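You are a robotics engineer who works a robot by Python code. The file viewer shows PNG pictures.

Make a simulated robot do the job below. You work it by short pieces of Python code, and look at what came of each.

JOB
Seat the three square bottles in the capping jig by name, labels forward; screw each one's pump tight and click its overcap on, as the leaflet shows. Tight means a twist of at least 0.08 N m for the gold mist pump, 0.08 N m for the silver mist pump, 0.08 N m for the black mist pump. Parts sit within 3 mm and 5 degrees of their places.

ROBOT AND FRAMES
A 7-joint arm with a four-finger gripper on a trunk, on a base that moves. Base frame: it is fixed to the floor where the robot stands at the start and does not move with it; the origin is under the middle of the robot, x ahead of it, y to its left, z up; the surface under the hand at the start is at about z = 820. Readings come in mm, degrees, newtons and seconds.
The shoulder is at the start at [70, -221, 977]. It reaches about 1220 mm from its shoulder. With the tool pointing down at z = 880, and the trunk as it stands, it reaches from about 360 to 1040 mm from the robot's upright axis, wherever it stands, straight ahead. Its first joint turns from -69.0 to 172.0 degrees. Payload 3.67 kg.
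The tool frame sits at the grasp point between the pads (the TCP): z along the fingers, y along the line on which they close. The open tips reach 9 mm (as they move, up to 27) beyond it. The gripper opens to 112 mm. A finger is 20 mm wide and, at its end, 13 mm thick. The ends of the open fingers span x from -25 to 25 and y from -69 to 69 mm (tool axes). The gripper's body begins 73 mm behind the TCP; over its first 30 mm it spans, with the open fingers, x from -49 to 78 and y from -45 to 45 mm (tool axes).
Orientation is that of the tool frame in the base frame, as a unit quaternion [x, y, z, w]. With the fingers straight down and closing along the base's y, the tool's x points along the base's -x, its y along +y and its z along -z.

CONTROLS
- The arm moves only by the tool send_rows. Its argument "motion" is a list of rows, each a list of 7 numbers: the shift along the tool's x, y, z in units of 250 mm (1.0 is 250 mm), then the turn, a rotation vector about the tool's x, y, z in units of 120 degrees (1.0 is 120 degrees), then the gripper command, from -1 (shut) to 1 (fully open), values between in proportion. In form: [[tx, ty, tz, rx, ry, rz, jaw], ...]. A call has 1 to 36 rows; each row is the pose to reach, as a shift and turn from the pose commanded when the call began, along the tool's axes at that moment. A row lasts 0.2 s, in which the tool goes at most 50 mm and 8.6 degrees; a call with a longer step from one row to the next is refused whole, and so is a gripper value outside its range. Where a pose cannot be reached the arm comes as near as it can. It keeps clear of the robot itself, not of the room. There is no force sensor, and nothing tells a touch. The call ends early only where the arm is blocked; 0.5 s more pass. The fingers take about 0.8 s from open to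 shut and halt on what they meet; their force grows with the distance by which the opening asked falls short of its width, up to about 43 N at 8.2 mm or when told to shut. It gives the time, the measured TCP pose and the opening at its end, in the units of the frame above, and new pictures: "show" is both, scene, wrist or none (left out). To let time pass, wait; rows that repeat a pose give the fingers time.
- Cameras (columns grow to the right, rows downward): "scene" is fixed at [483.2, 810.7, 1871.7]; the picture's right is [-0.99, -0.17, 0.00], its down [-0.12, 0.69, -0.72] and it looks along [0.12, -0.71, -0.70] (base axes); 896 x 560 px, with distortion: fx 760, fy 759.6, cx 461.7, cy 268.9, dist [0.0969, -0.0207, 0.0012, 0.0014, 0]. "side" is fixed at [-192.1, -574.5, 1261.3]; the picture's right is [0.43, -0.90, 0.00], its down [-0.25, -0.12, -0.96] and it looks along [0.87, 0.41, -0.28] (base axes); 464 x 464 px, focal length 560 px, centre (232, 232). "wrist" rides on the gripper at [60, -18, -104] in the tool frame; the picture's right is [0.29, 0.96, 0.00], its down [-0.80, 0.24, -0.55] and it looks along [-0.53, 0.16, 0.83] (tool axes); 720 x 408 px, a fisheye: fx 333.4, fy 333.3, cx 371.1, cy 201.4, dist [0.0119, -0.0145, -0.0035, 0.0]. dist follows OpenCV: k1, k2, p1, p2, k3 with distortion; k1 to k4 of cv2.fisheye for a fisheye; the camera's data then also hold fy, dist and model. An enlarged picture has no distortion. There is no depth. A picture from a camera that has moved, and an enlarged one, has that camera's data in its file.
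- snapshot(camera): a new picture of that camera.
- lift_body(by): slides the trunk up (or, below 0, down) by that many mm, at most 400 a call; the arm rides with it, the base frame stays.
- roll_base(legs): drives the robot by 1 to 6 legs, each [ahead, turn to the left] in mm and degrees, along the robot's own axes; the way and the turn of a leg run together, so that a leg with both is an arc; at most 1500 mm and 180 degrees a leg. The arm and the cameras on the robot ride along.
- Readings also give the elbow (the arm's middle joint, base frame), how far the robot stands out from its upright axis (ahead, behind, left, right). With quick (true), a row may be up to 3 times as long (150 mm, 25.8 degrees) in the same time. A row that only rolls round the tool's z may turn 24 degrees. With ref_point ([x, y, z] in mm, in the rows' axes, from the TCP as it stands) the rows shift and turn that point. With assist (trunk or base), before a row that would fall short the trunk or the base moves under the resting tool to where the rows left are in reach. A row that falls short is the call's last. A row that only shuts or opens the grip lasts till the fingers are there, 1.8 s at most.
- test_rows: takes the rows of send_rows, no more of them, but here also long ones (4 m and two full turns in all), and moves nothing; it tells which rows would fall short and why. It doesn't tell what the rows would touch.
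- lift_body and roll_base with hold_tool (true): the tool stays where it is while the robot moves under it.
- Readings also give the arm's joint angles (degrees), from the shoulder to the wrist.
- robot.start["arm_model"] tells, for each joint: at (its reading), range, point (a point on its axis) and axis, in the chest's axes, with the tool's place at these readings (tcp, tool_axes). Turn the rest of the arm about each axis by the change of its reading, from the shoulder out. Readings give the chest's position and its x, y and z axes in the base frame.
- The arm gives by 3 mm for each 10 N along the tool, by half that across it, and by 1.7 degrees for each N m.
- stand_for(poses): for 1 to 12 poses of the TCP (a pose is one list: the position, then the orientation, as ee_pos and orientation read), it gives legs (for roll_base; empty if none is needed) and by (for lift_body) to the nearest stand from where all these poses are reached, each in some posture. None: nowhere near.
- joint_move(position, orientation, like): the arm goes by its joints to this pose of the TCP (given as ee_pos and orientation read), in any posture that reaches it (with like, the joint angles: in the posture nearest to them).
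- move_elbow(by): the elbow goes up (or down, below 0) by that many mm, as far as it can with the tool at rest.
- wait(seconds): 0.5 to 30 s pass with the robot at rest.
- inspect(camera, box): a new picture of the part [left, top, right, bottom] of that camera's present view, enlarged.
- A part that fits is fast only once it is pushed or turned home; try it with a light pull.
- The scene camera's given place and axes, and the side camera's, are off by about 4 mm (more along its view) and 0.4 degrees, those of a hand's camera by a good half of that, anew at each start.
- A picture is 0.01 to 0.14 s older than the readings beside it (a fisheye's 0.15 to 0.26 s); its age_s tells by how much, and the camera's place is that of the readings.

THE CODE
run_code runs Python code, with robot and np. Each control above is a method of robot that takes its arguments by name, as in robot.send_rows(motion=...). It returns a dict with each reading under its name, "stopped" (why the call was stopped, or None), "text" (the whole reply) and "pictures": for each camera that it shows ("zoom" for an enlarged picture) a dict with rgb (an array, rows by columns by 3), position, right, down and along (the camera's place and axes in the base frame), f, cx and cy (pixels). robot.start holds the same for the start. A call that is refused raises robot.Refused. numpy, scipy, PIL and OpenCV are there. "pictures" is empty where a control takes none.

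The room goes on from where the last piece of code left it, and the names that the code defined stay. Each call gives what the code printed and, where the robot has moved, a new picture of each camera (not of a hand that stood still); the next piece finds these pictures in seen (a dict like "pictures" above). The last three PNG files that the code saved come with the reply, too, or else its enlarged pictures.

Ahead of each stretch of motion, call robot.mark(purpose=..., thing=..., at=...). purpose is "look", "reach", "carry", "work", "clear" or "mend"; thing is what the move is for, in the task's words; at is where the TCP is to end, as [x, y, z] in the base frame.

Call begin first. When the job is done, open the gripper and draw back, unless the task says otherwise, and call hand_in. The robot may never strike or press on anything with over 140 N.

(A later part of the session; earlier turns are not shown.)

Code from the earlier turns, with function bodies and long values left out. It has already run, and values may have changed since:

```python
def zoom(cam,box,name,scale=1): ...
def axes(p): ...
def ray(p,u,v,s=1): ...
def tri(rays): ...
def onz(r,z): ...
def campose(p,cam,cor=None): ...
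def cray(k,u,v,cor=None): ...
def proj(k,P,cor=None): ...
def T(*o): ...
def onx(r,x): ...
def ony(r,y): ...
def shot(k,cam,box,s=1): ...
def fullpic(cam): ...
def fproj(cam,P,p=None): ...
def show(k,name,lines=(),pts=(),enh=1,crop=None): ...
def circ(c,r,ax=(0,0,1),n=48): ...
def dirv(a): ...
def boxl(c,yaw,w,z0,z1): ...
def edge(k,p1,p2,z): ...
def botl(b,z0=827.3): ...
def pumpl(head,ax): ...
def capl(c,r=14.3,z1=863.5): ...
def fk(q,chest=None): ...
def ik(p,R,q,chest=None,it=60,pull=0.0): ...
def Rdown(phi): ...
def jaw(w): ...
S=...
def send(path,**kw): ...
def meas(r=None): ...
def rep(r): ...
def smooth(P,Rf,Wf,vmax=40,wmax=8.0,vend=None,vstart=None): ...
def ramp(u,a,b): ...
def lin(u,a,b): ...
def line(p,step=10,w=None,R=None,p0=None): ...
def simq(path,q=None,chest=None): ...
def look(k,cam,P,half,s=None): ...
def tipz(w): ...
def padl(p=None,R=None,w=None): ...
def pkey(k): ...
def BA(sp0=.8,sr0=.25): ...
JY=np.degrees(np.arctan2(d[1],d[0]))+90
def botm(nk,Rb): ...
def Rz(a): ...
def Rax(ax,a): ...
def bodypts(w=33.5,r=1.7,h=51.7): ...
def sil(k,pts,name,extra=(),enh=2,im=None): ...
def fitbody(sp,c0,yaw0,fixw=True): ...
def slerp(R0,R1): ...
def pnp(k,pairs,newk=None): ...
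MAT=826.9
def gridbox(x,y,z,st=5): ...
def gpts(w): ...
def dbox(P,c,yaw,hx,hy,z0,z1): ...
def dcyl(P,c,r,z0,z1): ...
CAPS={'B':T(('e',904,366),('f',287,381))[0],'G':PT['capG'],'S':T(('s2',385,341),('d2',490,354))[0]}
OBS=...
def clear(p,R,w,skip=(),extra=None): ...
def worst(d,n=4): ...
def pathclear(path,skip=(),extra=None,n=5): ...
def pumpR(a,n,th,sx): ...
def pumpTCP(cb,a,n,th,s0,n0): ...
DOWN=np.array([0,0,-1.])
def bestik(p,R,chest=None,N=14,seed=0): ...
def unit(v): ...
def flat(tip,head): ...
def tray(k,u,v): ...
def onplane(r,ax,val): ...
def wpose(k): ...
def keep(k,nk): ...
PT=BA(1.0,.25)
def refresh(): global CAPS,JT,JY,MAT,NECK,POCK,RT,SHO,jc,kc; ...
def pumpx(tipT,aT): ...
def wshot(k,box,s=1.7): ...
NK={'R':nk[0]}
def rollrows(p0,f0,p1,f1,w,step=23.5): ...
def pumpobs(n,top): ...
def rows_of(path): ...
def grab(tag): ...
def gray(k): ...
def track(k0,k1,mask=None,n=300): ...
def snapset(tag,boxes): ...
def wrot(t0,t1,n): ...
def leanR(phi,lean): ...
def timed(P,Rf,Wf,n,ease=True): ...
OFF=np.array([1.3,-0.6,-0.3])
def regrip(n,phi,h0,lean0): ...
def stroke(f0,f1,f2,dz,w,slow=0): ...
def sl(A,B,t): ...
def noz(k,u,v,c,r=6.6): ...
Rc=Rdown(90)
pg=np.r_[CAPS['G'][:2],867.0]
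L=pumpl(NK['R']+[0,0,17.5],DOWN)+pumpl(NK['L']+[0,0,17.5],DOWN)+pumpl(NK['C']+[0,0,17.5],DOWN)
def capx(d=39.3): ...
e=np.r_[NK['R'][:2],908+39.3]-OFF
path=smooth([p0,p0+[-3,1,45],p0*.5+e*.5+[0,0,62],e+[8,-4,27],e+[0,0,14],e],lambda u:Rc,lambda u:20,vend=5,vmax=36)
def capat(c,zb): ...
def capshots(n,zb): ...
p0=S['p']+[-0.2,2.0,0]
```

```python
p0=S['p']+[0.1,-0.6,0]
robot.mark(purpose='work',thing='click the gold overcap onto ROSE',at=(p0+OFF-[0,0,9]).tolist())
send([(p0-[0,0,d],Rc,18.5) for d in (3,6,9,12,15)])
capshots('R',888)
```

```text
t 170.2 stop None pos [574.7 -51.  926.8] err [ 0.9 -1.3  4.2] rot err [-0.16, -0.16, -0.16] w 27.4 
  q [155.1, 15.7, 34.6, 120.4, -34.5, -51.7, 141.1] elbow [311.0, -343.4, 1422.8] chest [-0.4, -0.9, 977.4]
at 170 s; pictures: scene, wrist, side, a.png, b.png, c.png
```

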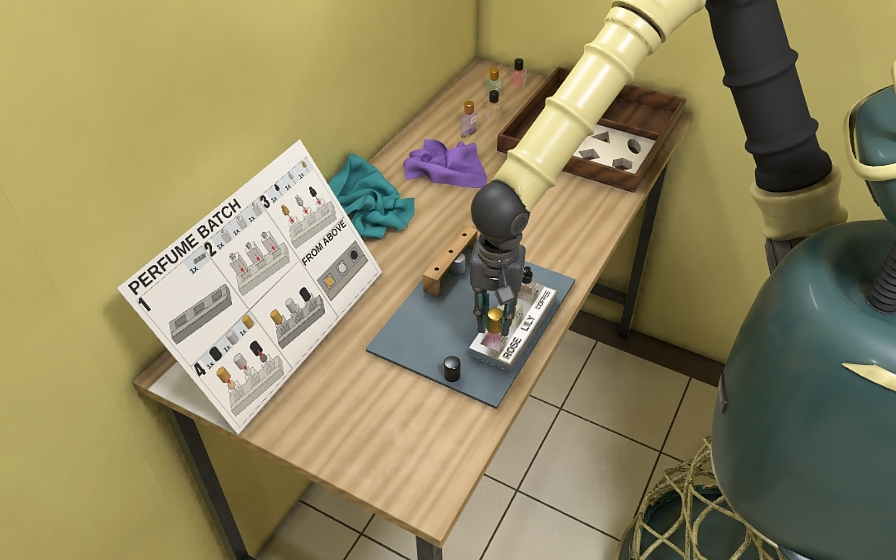

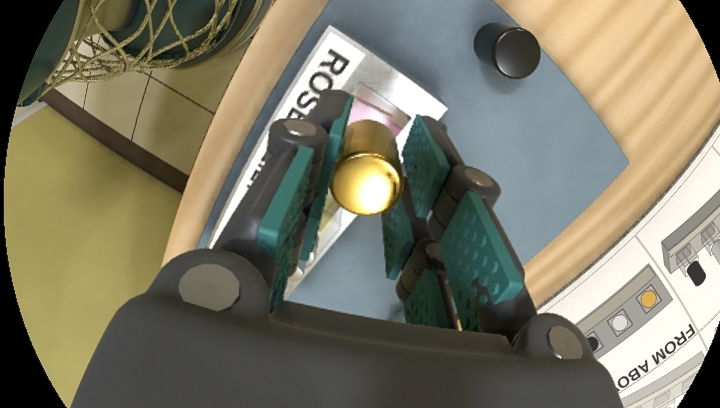

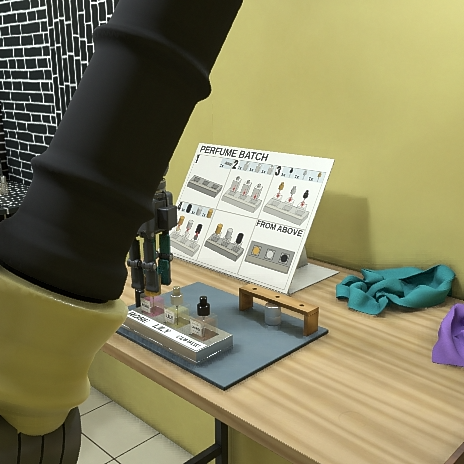

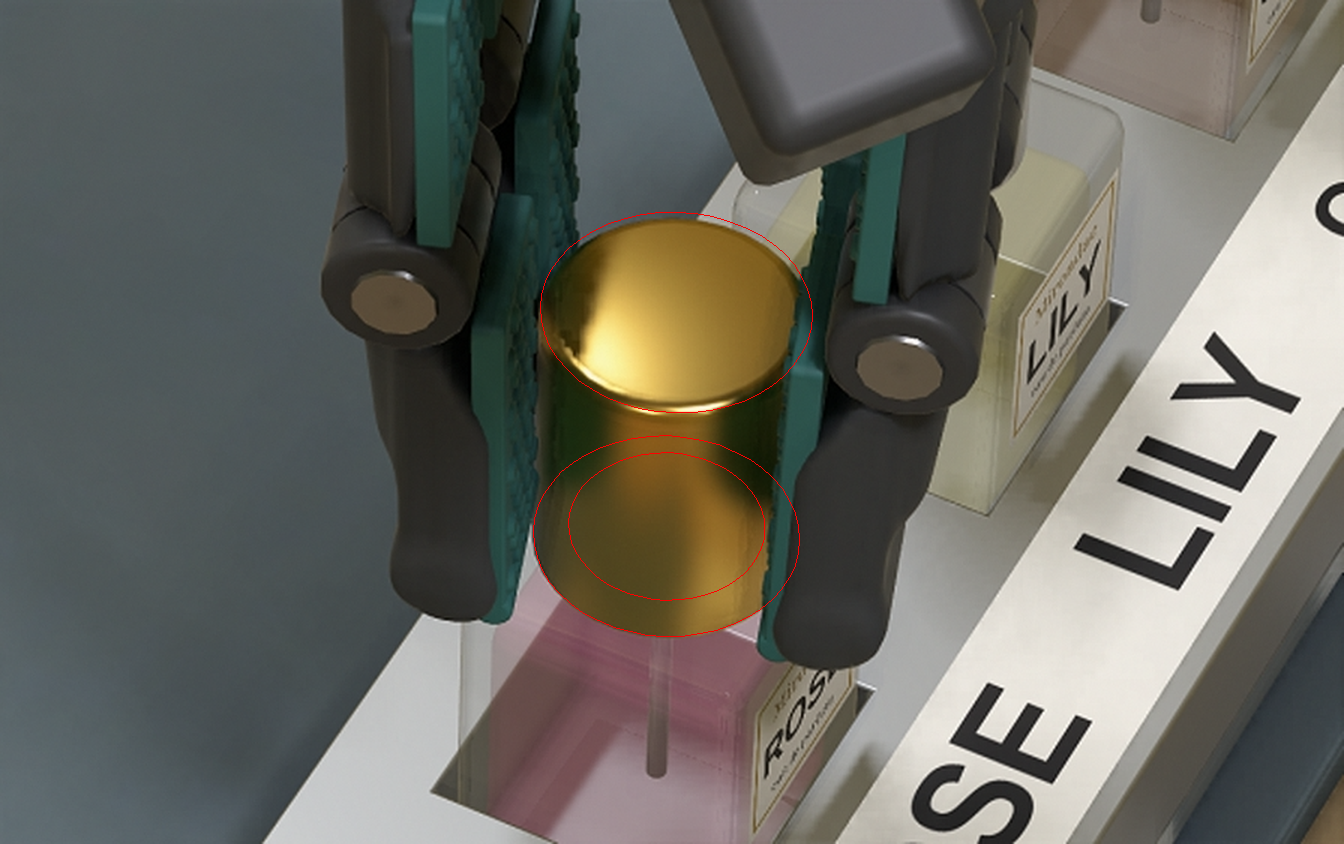

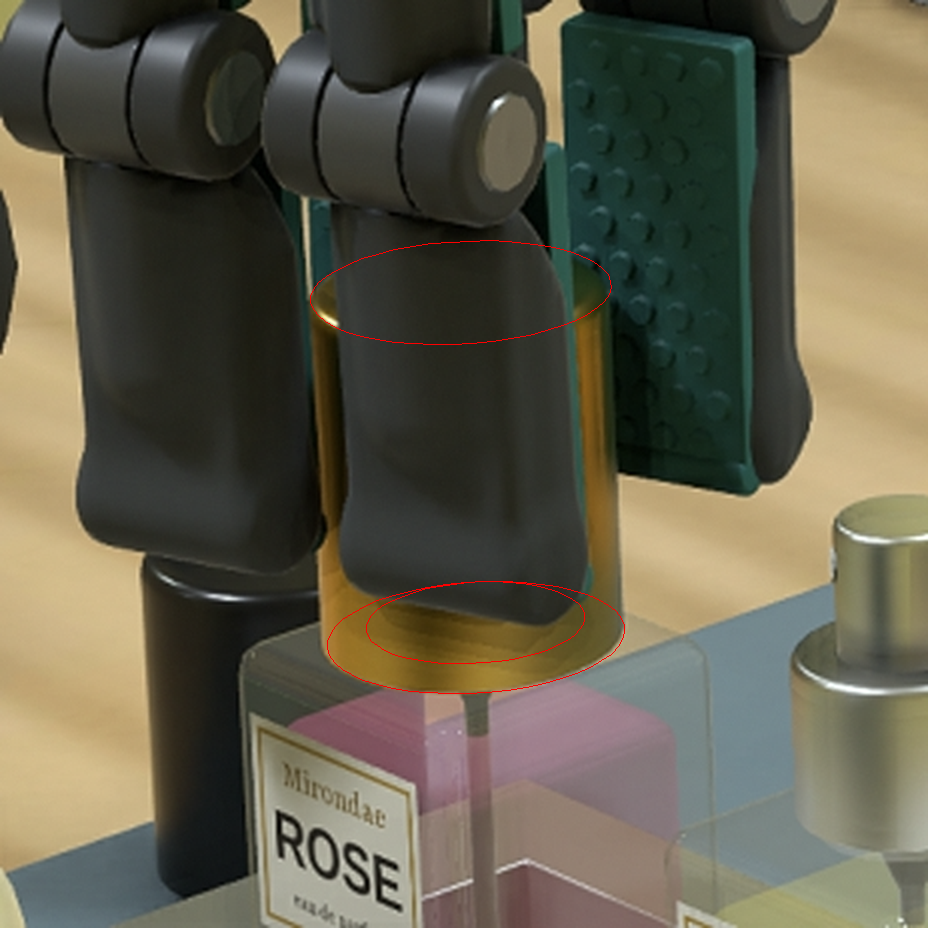

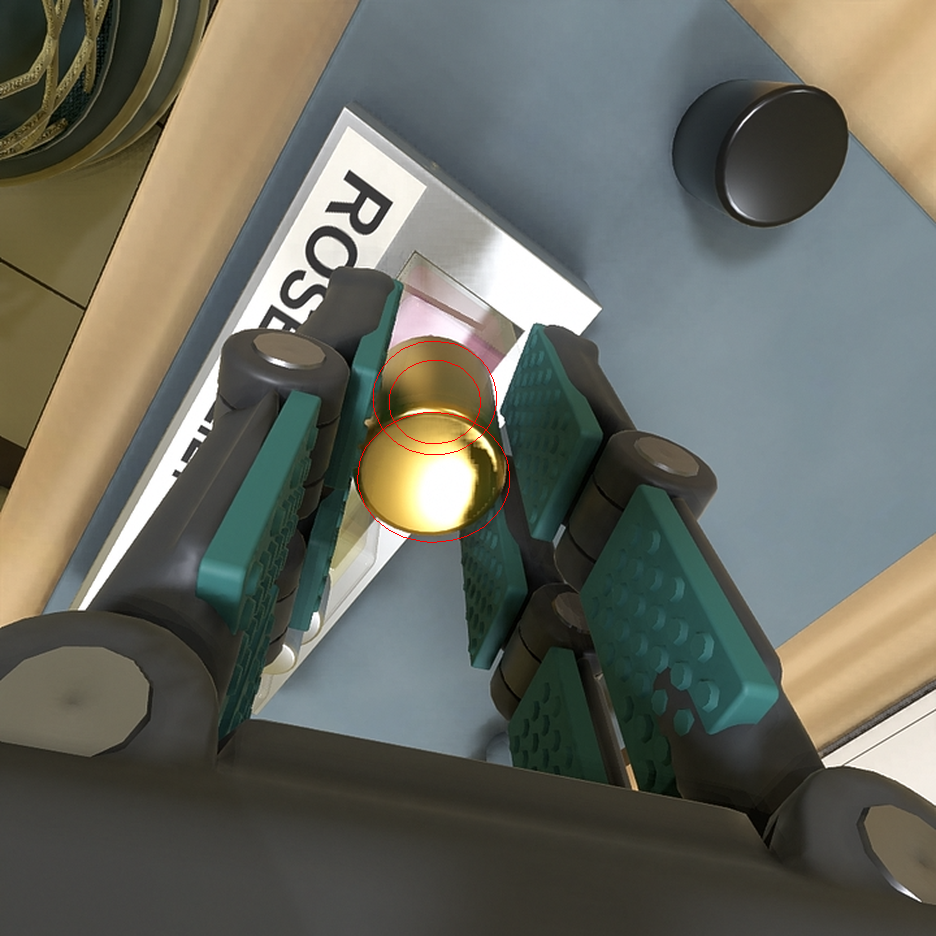

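```python
keep('d1','d0');keep('s1','s0')
p1=S['p'].copy();p1[2]=931.8
robot.mark(purpose='work',thing='light pull on the gold overcap',at=(p1+OFF).tolist())
send([(p1-[0,0,4],Rc,18.5),(p1,Rc,18.5)])
capshots('R',888)
```

```text
t 171.0 stop None pos [575.6 -49.8 931. ] err [ 1.8 -0.1 -0.8] rot err [-0.08, -0.08, 0.0] w 27.4 
  q [155.0, 16.3, 35.1, 120.3, -34.8, -52.5, 141.4] elbow [309.7, -348.8, 1421.3] chest [0.1, -0.8, 976.9]
at 171 s; pictures: scene, wrist, side, a.png, b.png, c.png
```

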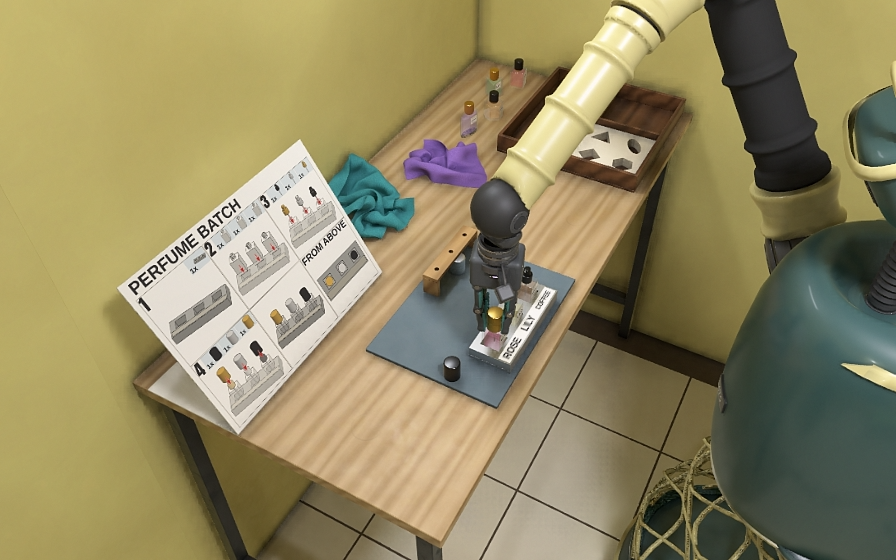

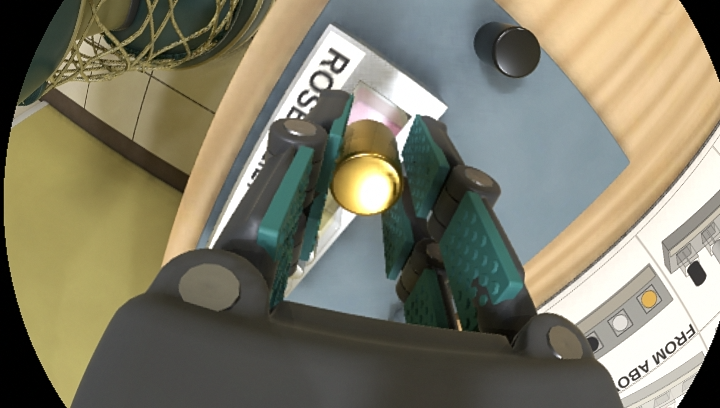

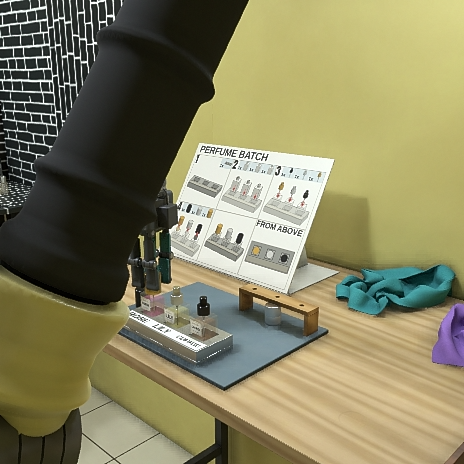

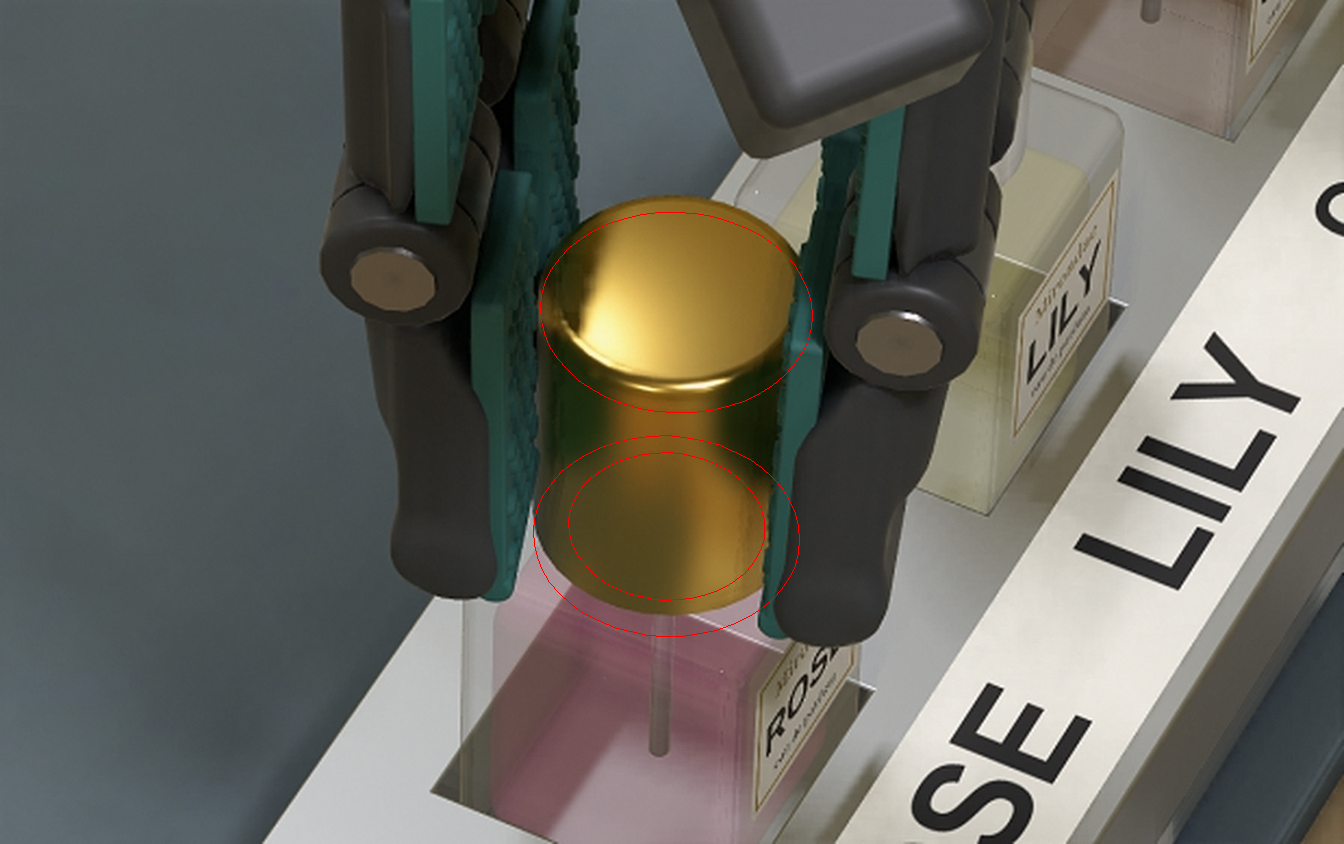

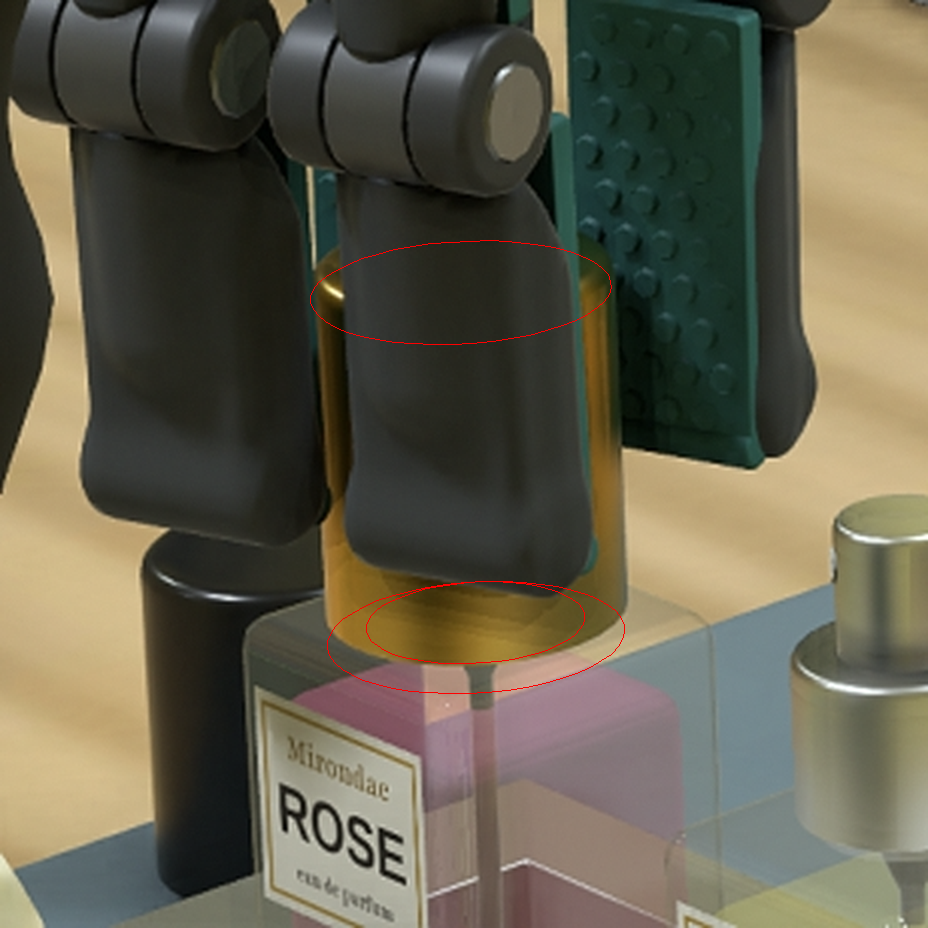

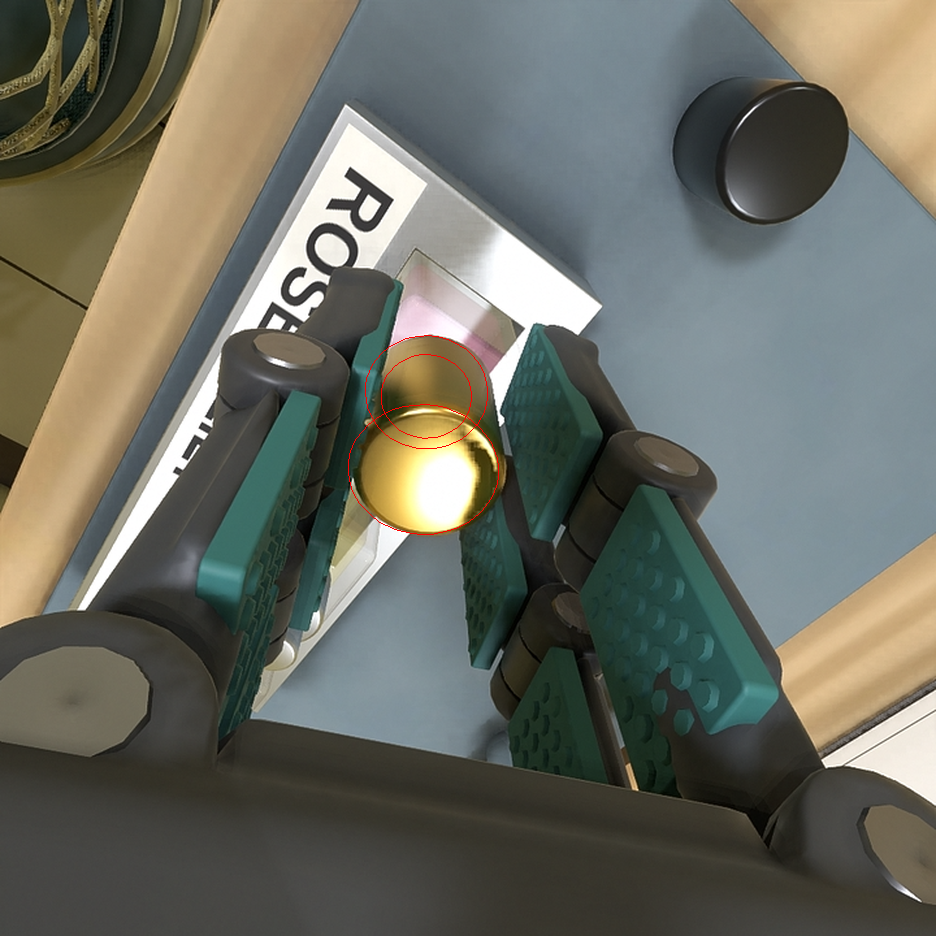

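```python
print('ROSE yaw side',edge('d1',(255,686),(421,762),882)[0]+270-360)
print('d2 L',edge('d2',(346,515),(440,556),879)[0]+270-360,'C',edge('d2',(588,620),(692,666),879)[0]+270-360)
print('jig ref',edge('d2',(570,762),(716,824),853.7)[0]+270-360,JY)
def capobs(n):
    c=NK[n].copy();OBS['pump'+n]=lambda P:dcyl(P,c,14.3,888,923.5)
capobs('R');OBS.pop('capG',None);capobs('C')
kf=PT['kFL']-PT['kFR'];hf=np.degrees(np.arctan2(kf[1],kf[0]))+90;print('rack front',hf,'cap behind edge',(CAPS['S']-PT['kFL'])@-dirv(hf))
def silver(lam,uc,zl=2.0,hf=hf):
    R=leanR(hf,-lam);b=-dirv(hf);c=np.r_[CAPS['S'][:2],MAT]
    corner=c+b*uc+[0,0,zl+50*np.sin(np.radians(lam))]
    return corner-R@np.array([-25,0,27.]),R
for lam in (15,18,20,23,26,30):
    for uc in (3,4,5):
        p,R=silver(lam,uc);zc=2+50*np.sin(np.radians(lam));tl=np.tan(np.radians(lam))
        print(lam,uc,'contact z',round(zc-uc*tl,1),round(min(35.5,zc+uc/tl),1),np.round(p,1),worst(clear(p,R,38,skip=('capS',)),4))
```

```text
ROSE yaw side -199.66612901519804
d2 L -198.3188732702337 C -198.69625378515008
jig ref -195.9283677322762 161.24625665045045
rack front 161.2935608737281 cap behind edge 1.7090635788108837
15 3 contact z 14.1 26.1 [ 645.7 -231.3  862.5] [('rack', 1.2), ('mat', 2.0), ('table', 9.0), ('pumpC', 23.3)]
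15 4 contact z 13.9 29.9 [ 646.6 -231.6  862.5] [('rack', 0.7), ('mat', 2.0), ('table', 9.0), ('pumpC', 23.7)]
15 5 contact z 13.6 33.6 [ 647.5 -231.9  862.5] [('rack', -0.2), ('mat', 2.0), ('table', 9.0), ('pumpC', 24.2)]
18 3 contact z 16.5 26.7 [ 644.7 -231.   863.4] [('mat', 2.0), ('rack', 2.0), ('table', 9.0), ('pumpC', 18.1)]
18 4 contact z 16.2 29.8 [ 645.7 -231.3  863.4] [('rack', 1.3), ('mat', 2.0), ('table', 9.0), ('pumpC', 18.4)]
18 5 contact z 15.8 32.8 [ 646.6 -231.6  863.4] [('rack', 0.3), ('mat', 2.0), ('table', 9.0), ('pumpC', 18.9)]
20 3 contact z 18.0 27.3 [ 644.1 -230.8  863.9] [('mat', 2.0), ('rack', 2.0), ('table', 9.0), ('pumpC', 14.7)]
20 4 contact z 17.6 30.1 [ 645.1 -231.1  863.9] [('rack', 1.0), ('mat', 2.0), ('table', 9.0), ('pumpC', 15.1)]
20 5 contact z 17.3 32.8 [ 646.  -231.4  863.9] [('rack', 0.0), ('mat', 2.0), ('table', 9.0), ('pumpC', 15.5)]
23 3 contact z 20.3 28.6 [ 643.4 -230.5  864.6] [('mat', 1.9), ('rack', 2.1), ('table', 8.9), ('pumpC', 10.1)]
23 4 contact z 19.8 31.0 [ 644.3 -230.8  864.6] [('rack', 1.2), ('mat', 1.9), ('table', 8.9), ('pumpC', 10.4)]
23 5 contact z 19.4 33.3 [ 645.2 -231.1  864.6] [('rack', 0.8), ('mat', 1.9), ('table', 8.9), ('pumpC', 10.7)]
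26 3 contact z 22.5 30.1 [ 642.7 -230.3  865.2] [('mat', 1.9), ('rack', 2.1), ('pumpC', 6.1), ('table', 8.9)]
26 4 contact z 22.0 32.1 [ 643.6 -230.6  865.2] [('rack', 1.6), ('mat', 1.9), ('pumpC', 6.3), ('table', 8.9)]
26 5 contact z 21.5 34.2 [ 644.5 -230.9  865.2] [('rack', 0.8), ('mat', 1.9), ('pumpC', 6.6), ('table', 8.9)]
30 3 contact z 25.3 32.2 [ 641.8 -230.   865.9] [('rack', 1.8), ('mat', 1.9), ('pumpC', 2.2), ('table', 8.9)]
30 4 contact z 24.7 33.9 [ 642.8 -230.3  865.9] [('rack', 1.4), ('mat', 1.9), ('pumpC', 2.3), ('table', 8.9)]
30 5 contact z 24.1 35.5 [ 643.7 -230.6  865.9] [('rack', 0.4), ('mat', 1.9), ('pumpC', 2.5), ('table', 8.9)]
at 171 s; pictures: none, as the robot has not moved
```

```python
f=dirv(hf)
for capped in(1,0):
    capobs('C') if capped else pumpobs('C',918.5)
    for lam in(18,20):
        p,R=silver(lam,3.3)
        print(capped,lam,[worst(clear(p+f*d+[0,0,z],R,w,skip=('capS','mat','table','rack')),1) for d,z,w in((0,0,38),(10,0,38),(20,1.5,29),(26,12,29),(26,30,29))])
p,R=silver(19,3.3)
q,e=ik(p,R,np.array(S['last']['joint angles']),None);print(np.round(q),e)
capT=R.T@(np.r_[CAPS['S'][:2],MAT]-p);print('cap bottom in tool',capT)
capobs('C')
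for hh in(130,145,161.3,180):
    Ri=leanR(hh,-19);pi_=np.r_[NK['L'][:2],888]-Ri@capT
    q2,e=ik(pi_,Ri,q,None);print(hh,np.round(q2),round(e,3),worst(clear(pi_,Ri,29,skip=('pumpL',)),4),worst(clear(pi_,Ri,40,skip=('pumpL',)),4))
```

```text
1 18 [[('pumpC', 18.2)], [('pumpC', 15.0)], [('pumpC', 14.7)], [('pumpC', 23.2)], [('pumpC', 39.3)]]
1 20 [[('pumpC', 14.8)], [('pumpC', 12.2)], [('pumpC', 12.3)], [('pumpC', 20.9)], [('pumpC', 36.8)]]
0 18 [[('pumpC', 27.3)], [('pumpC', 24.1)], [('pumpC', 23.6)], [('pumpC', 31.7)], [('racklegs', 47.2)]]
0 20 [[('pumpC', 24.0)], [('pumpC', 21.3)], [('pumpC', 21.4)], [('pumpC', 29.5)], [('pumpC', 44.7)]]
[149.  38.  30. 127. -82. -53.  87.] 2.665101755937702e-07
cap bottom in tool [-15.9  -0.   43.2]
130 [158.  16.  38. 131. -58. -56. 123.] 0.0 [('botR', 6.5), ('neckL', 7.4), ('botL', 13.3), ('pumpR', 13.4)] [('botR', 4.5), ('pumpR', 7.9), ('neckL', 12.6), ('neckR', 14.3)]
145 [157.  22.  41. 134. -65. -56. 114.] 0.0 [('neckL', 7.2), ('botL', 11.2), ('botR', 15.4), ('pumpR', 20.3)] [('botR', 11.2), ('neckL', 12.4), ('botL', 13.7), ('pumpR', 14.8)]
161.3 [156.  28.  42. 136. -71. -55. 101.] 0.0 [('neckL', 7.1), ('botL', 12.6), ('pumpC', 22.8), ('pumpR', 23.0)] [('neckL', 12.2), ('botL', 13.1), ('pumpC', 17.3), ('pumpR', 17.5)]
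180 [155.  34.  42. 138. -74. -53.  82.] 0.0 [('neckL', 7.0), ('botL', 10.8), ('botC', 15.1), ('pumpC', 19.6)] [('botC', 10.7), ('neckL', 12.1), ('botL', 13.6), ('pumpC', 14.1)]
at 171 s; pictures: none, as the robot has not moved
```

```python
pumpobs('C',918.5)
g0=S['p']+[0,0.3,0];g0[2]=927.6
robot.mark(purpose='clear',thing='gold overcap on ROSE',at=(g0+OFF).tolist())
send([(g0,Rc,18.5),(g0,Rc,42)])
pg=np.r_[CAPS['B'][:2],867.0];e=pg-OFF
path=smooth([g0,g0+[0,0,28],g0+[12,13,40],e+[-10,-10,72],e+[0,0,30],e],lambda u:Rc,lambda u:42,vend=6,vmax=30)
print(len(path),pathclear([(p+OFF,R,w) for p,R,w in path],n=7));print([np.round(p).tolist() for p,_,_ in path]);q,er=simq(path);print(er,np.round(q[-1]))
look('s1','scene',pg+[-30,-30,0],70);show('s1','a.png',lines=capl(CAPS['B'])+capat(NK['R'],888))
```

```text
t 171.7 stop None pos [575.7 -50.5 928.6] err [ 1.9 -1.1  1. ] rot err [-0.08, -0.08, 0.0] w 41.8 
  q [154.9, 16.1, 35.0, 120.4, -34.8, -52.2, 141.5] elbow [311.3, -346.8, 1420.5] chest [-0.0, 0.1, 976.8]
9 [('pumpR', (6.8, 0)), ('capB', (7.2, 6)), ('mat', (12.3, 8)), ('jig', (13.5, 7)), ('table', (19.3, 8)), ('neckR', (19.5, 0)), ('botR', (26.8, 8))]
[[574.0, -49.0, 943.0], [579.0, -44.0, 965.0], [598.0, -24.0, 963.0], [616.0, -5.0, 951.0], [630.0, 9.0, 931.0], [636.0, 15.0, 905.0], [636.0, 15.0, 886.0], [636.0, 15.0, 875.0], [636.0, 15.0, 867.0]]
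3.769687132414469e-06 [145.   8.  36. 112. -34. -48. 142.]
at 172 s; pictures: scene, wrist, side, a.png
```

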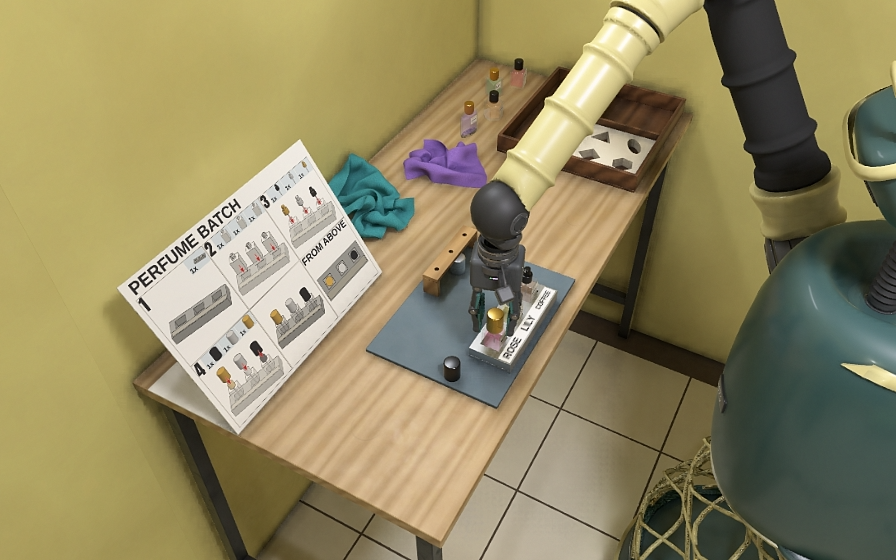

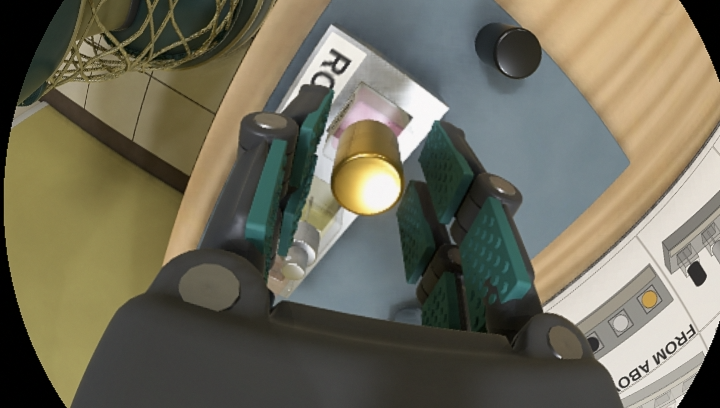

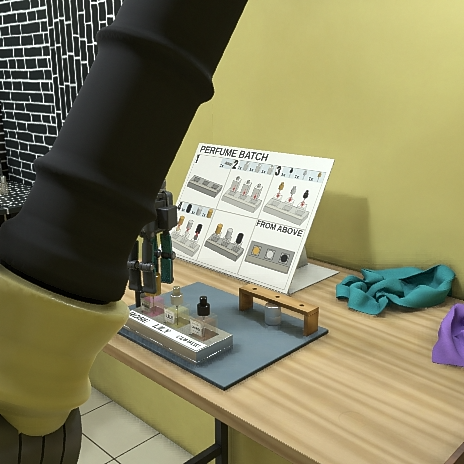

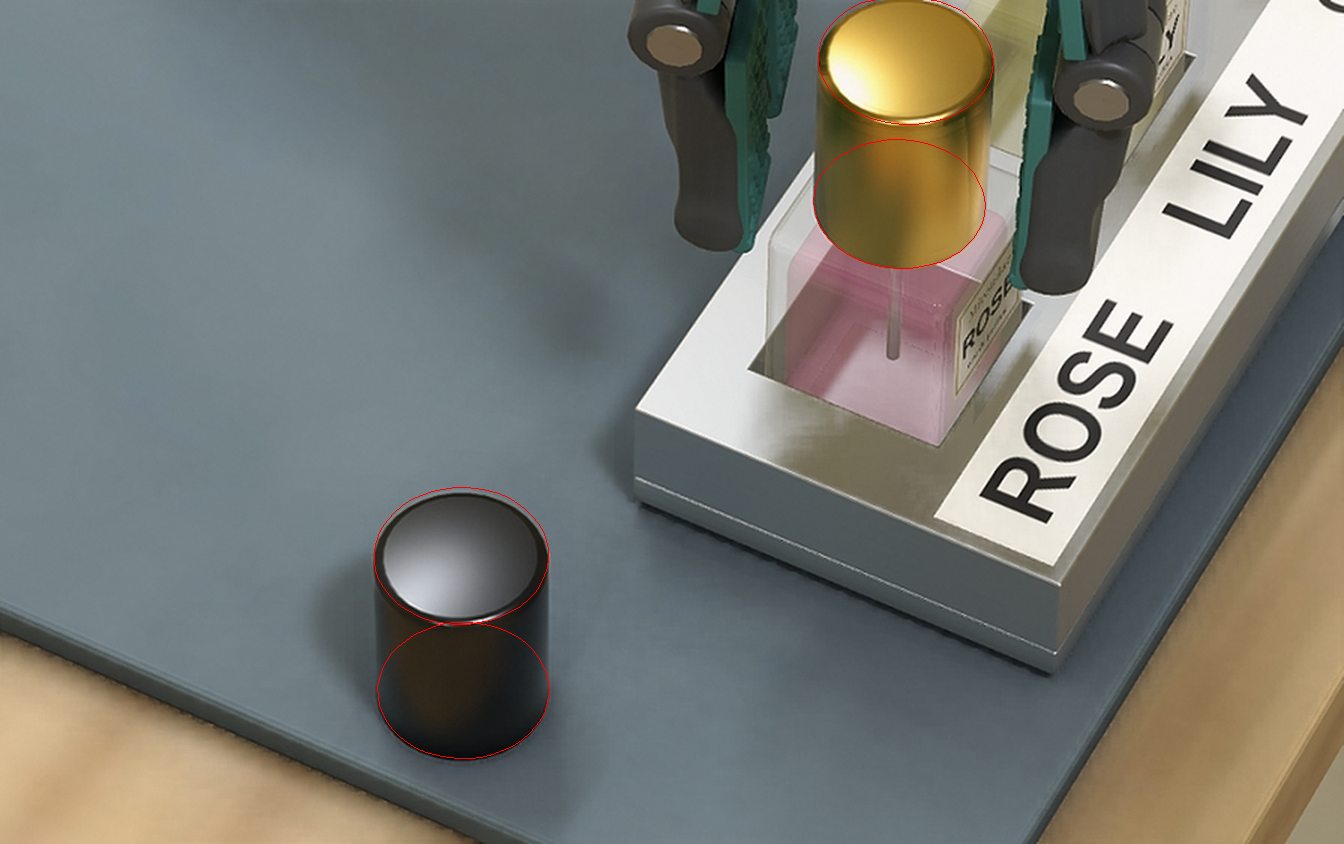

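```python
robot.mark(purpose='reach',thing='black overcap',at=pg.tolist())
send(path+[(e,Rc,20)])
look('s1','scene',pg+[0,0,-15],50)
wshot('w1',[200,10,560,370],1.3)
L=capl(CAPS['B'])
show('s1','a.png',lines=L);show('w1','c.png',lines=L)
```

```text
t 174.4 stop None pos [638.3  15.3 867.8] err [ 2.  -0.1  0.5] rot err [0.08, -0.08, 0.0] w 26.8 
  q [145.2, 7.8, 35.9, 111.2, -34.7, -48.4, 142.4] elbow [391.5, -271.1, 1385.7] chest [-0.0, 0.1, 977.1]
at 174 s; pictures: scene, wrist, side, a.png, c.png
```

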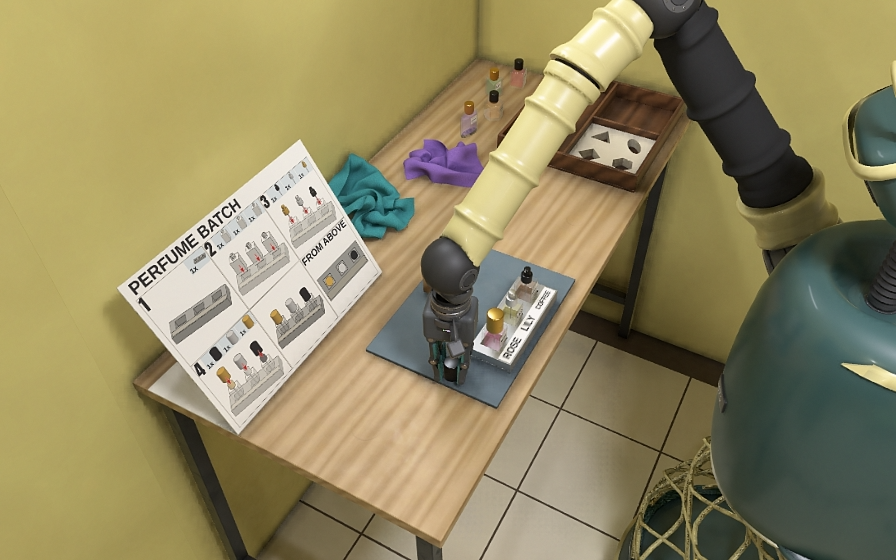

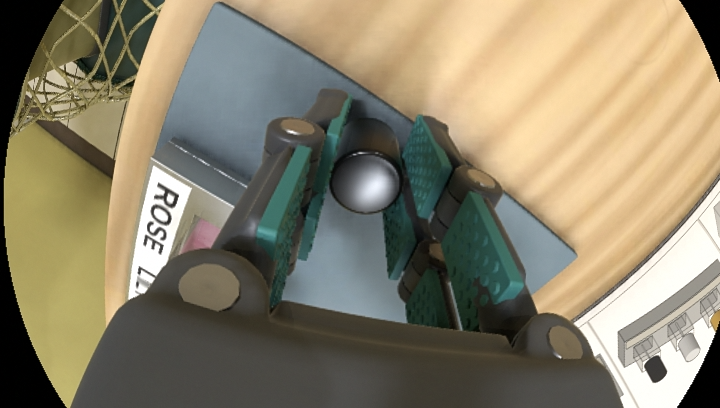

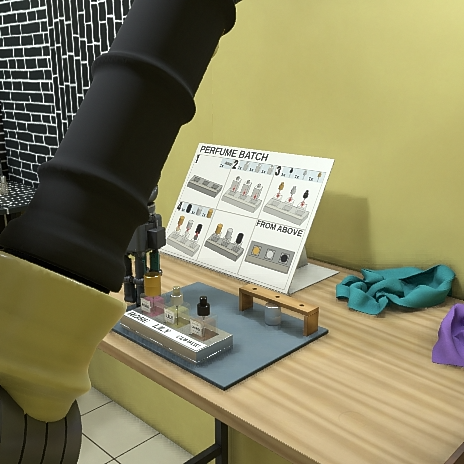

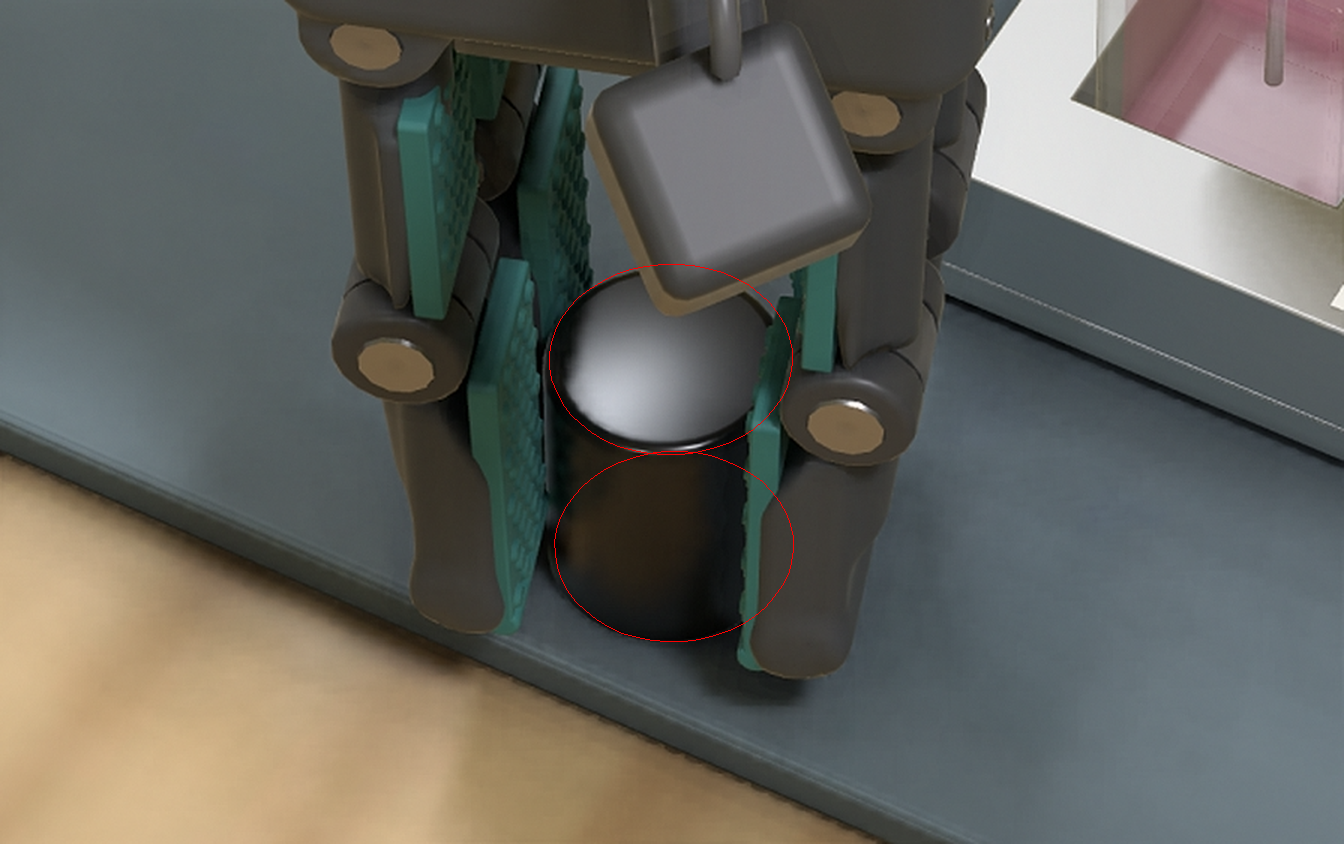

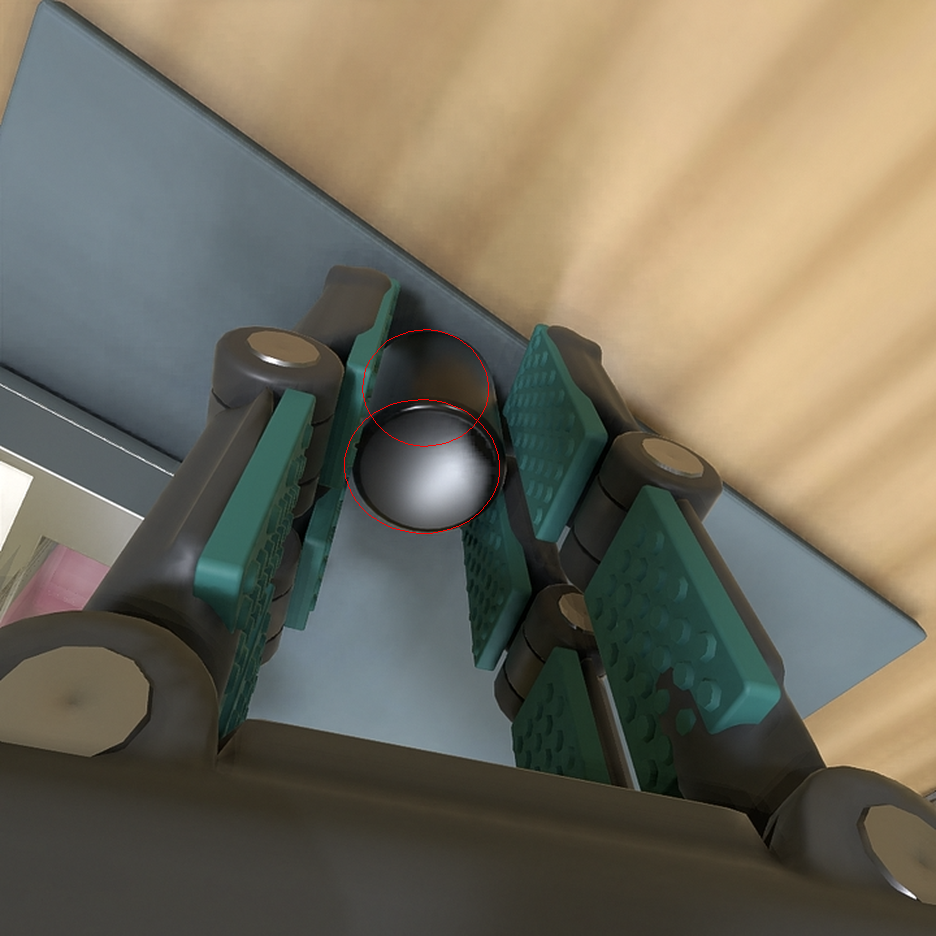

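```python
OBS.pop('capB',None)
p0=S['p'].copy();e=np.r_[NK['C'][:2],908+39.3]-OFF
path=smooth([p0,p0+[-2,-6,52],[612,-48,974],[575,-125,980],e+[5,8,28],e+[0,0,14],e],lambda u:Rc,lambda u:20,vend=5,vmax=36)
print(len(path),pathclear([(p+OFF,R,27) for p,R,w in path[:-2]],extra=capx(),n=7));print([np.round(p).tolist() for p,_,_ in path])
robot.mark(purpose='carry',thing='black overcap to COFFEE',at=(e+OFF).tolist())
send(path)
capshots('C',908)
```

```text
12 [('pumpC', (5.7, 9)), ('pumpR', (14.4, 4)), ('mat', (15.2, 0)), ('jig', (15.4, 0)), ('table', (22.2, 0)), ('neckC', (23.0, 9)), ('pumpL', (23.2, 6))]
[[636.0, 15.0, 883.0], [635.0, 11.0, 910.0], [630.0, -3.0, 941.0], [621.0, -27.0, 964.0], [608.0, -57.0, 975.0], [594.0, -89.0, 978.0], [578.0, -120.0, 980.0], [557.0, -147.0, 979.0], [539.0, -165.0, 976.0], [534.0, -174.0, 964.0], [533.0, -174.0, 954.0], [533.0, -174.0, 948.0]]
t 177.2 stop None pos [ 535.3 -173.   949.8] err [1.9 1.  2.2] rot err [0.08, -0.08, 0.0] w 26.8 
  q [164.0, 28.3, 26.0, 127.9, -39.8, -56.2, 136.0] elbow [230.8, -453.4, 1415.8] chest [-0.5, 0.2, 976.7]
at 177 s; pictures: scene, wrist, side, a.png, b.png, c.png
```

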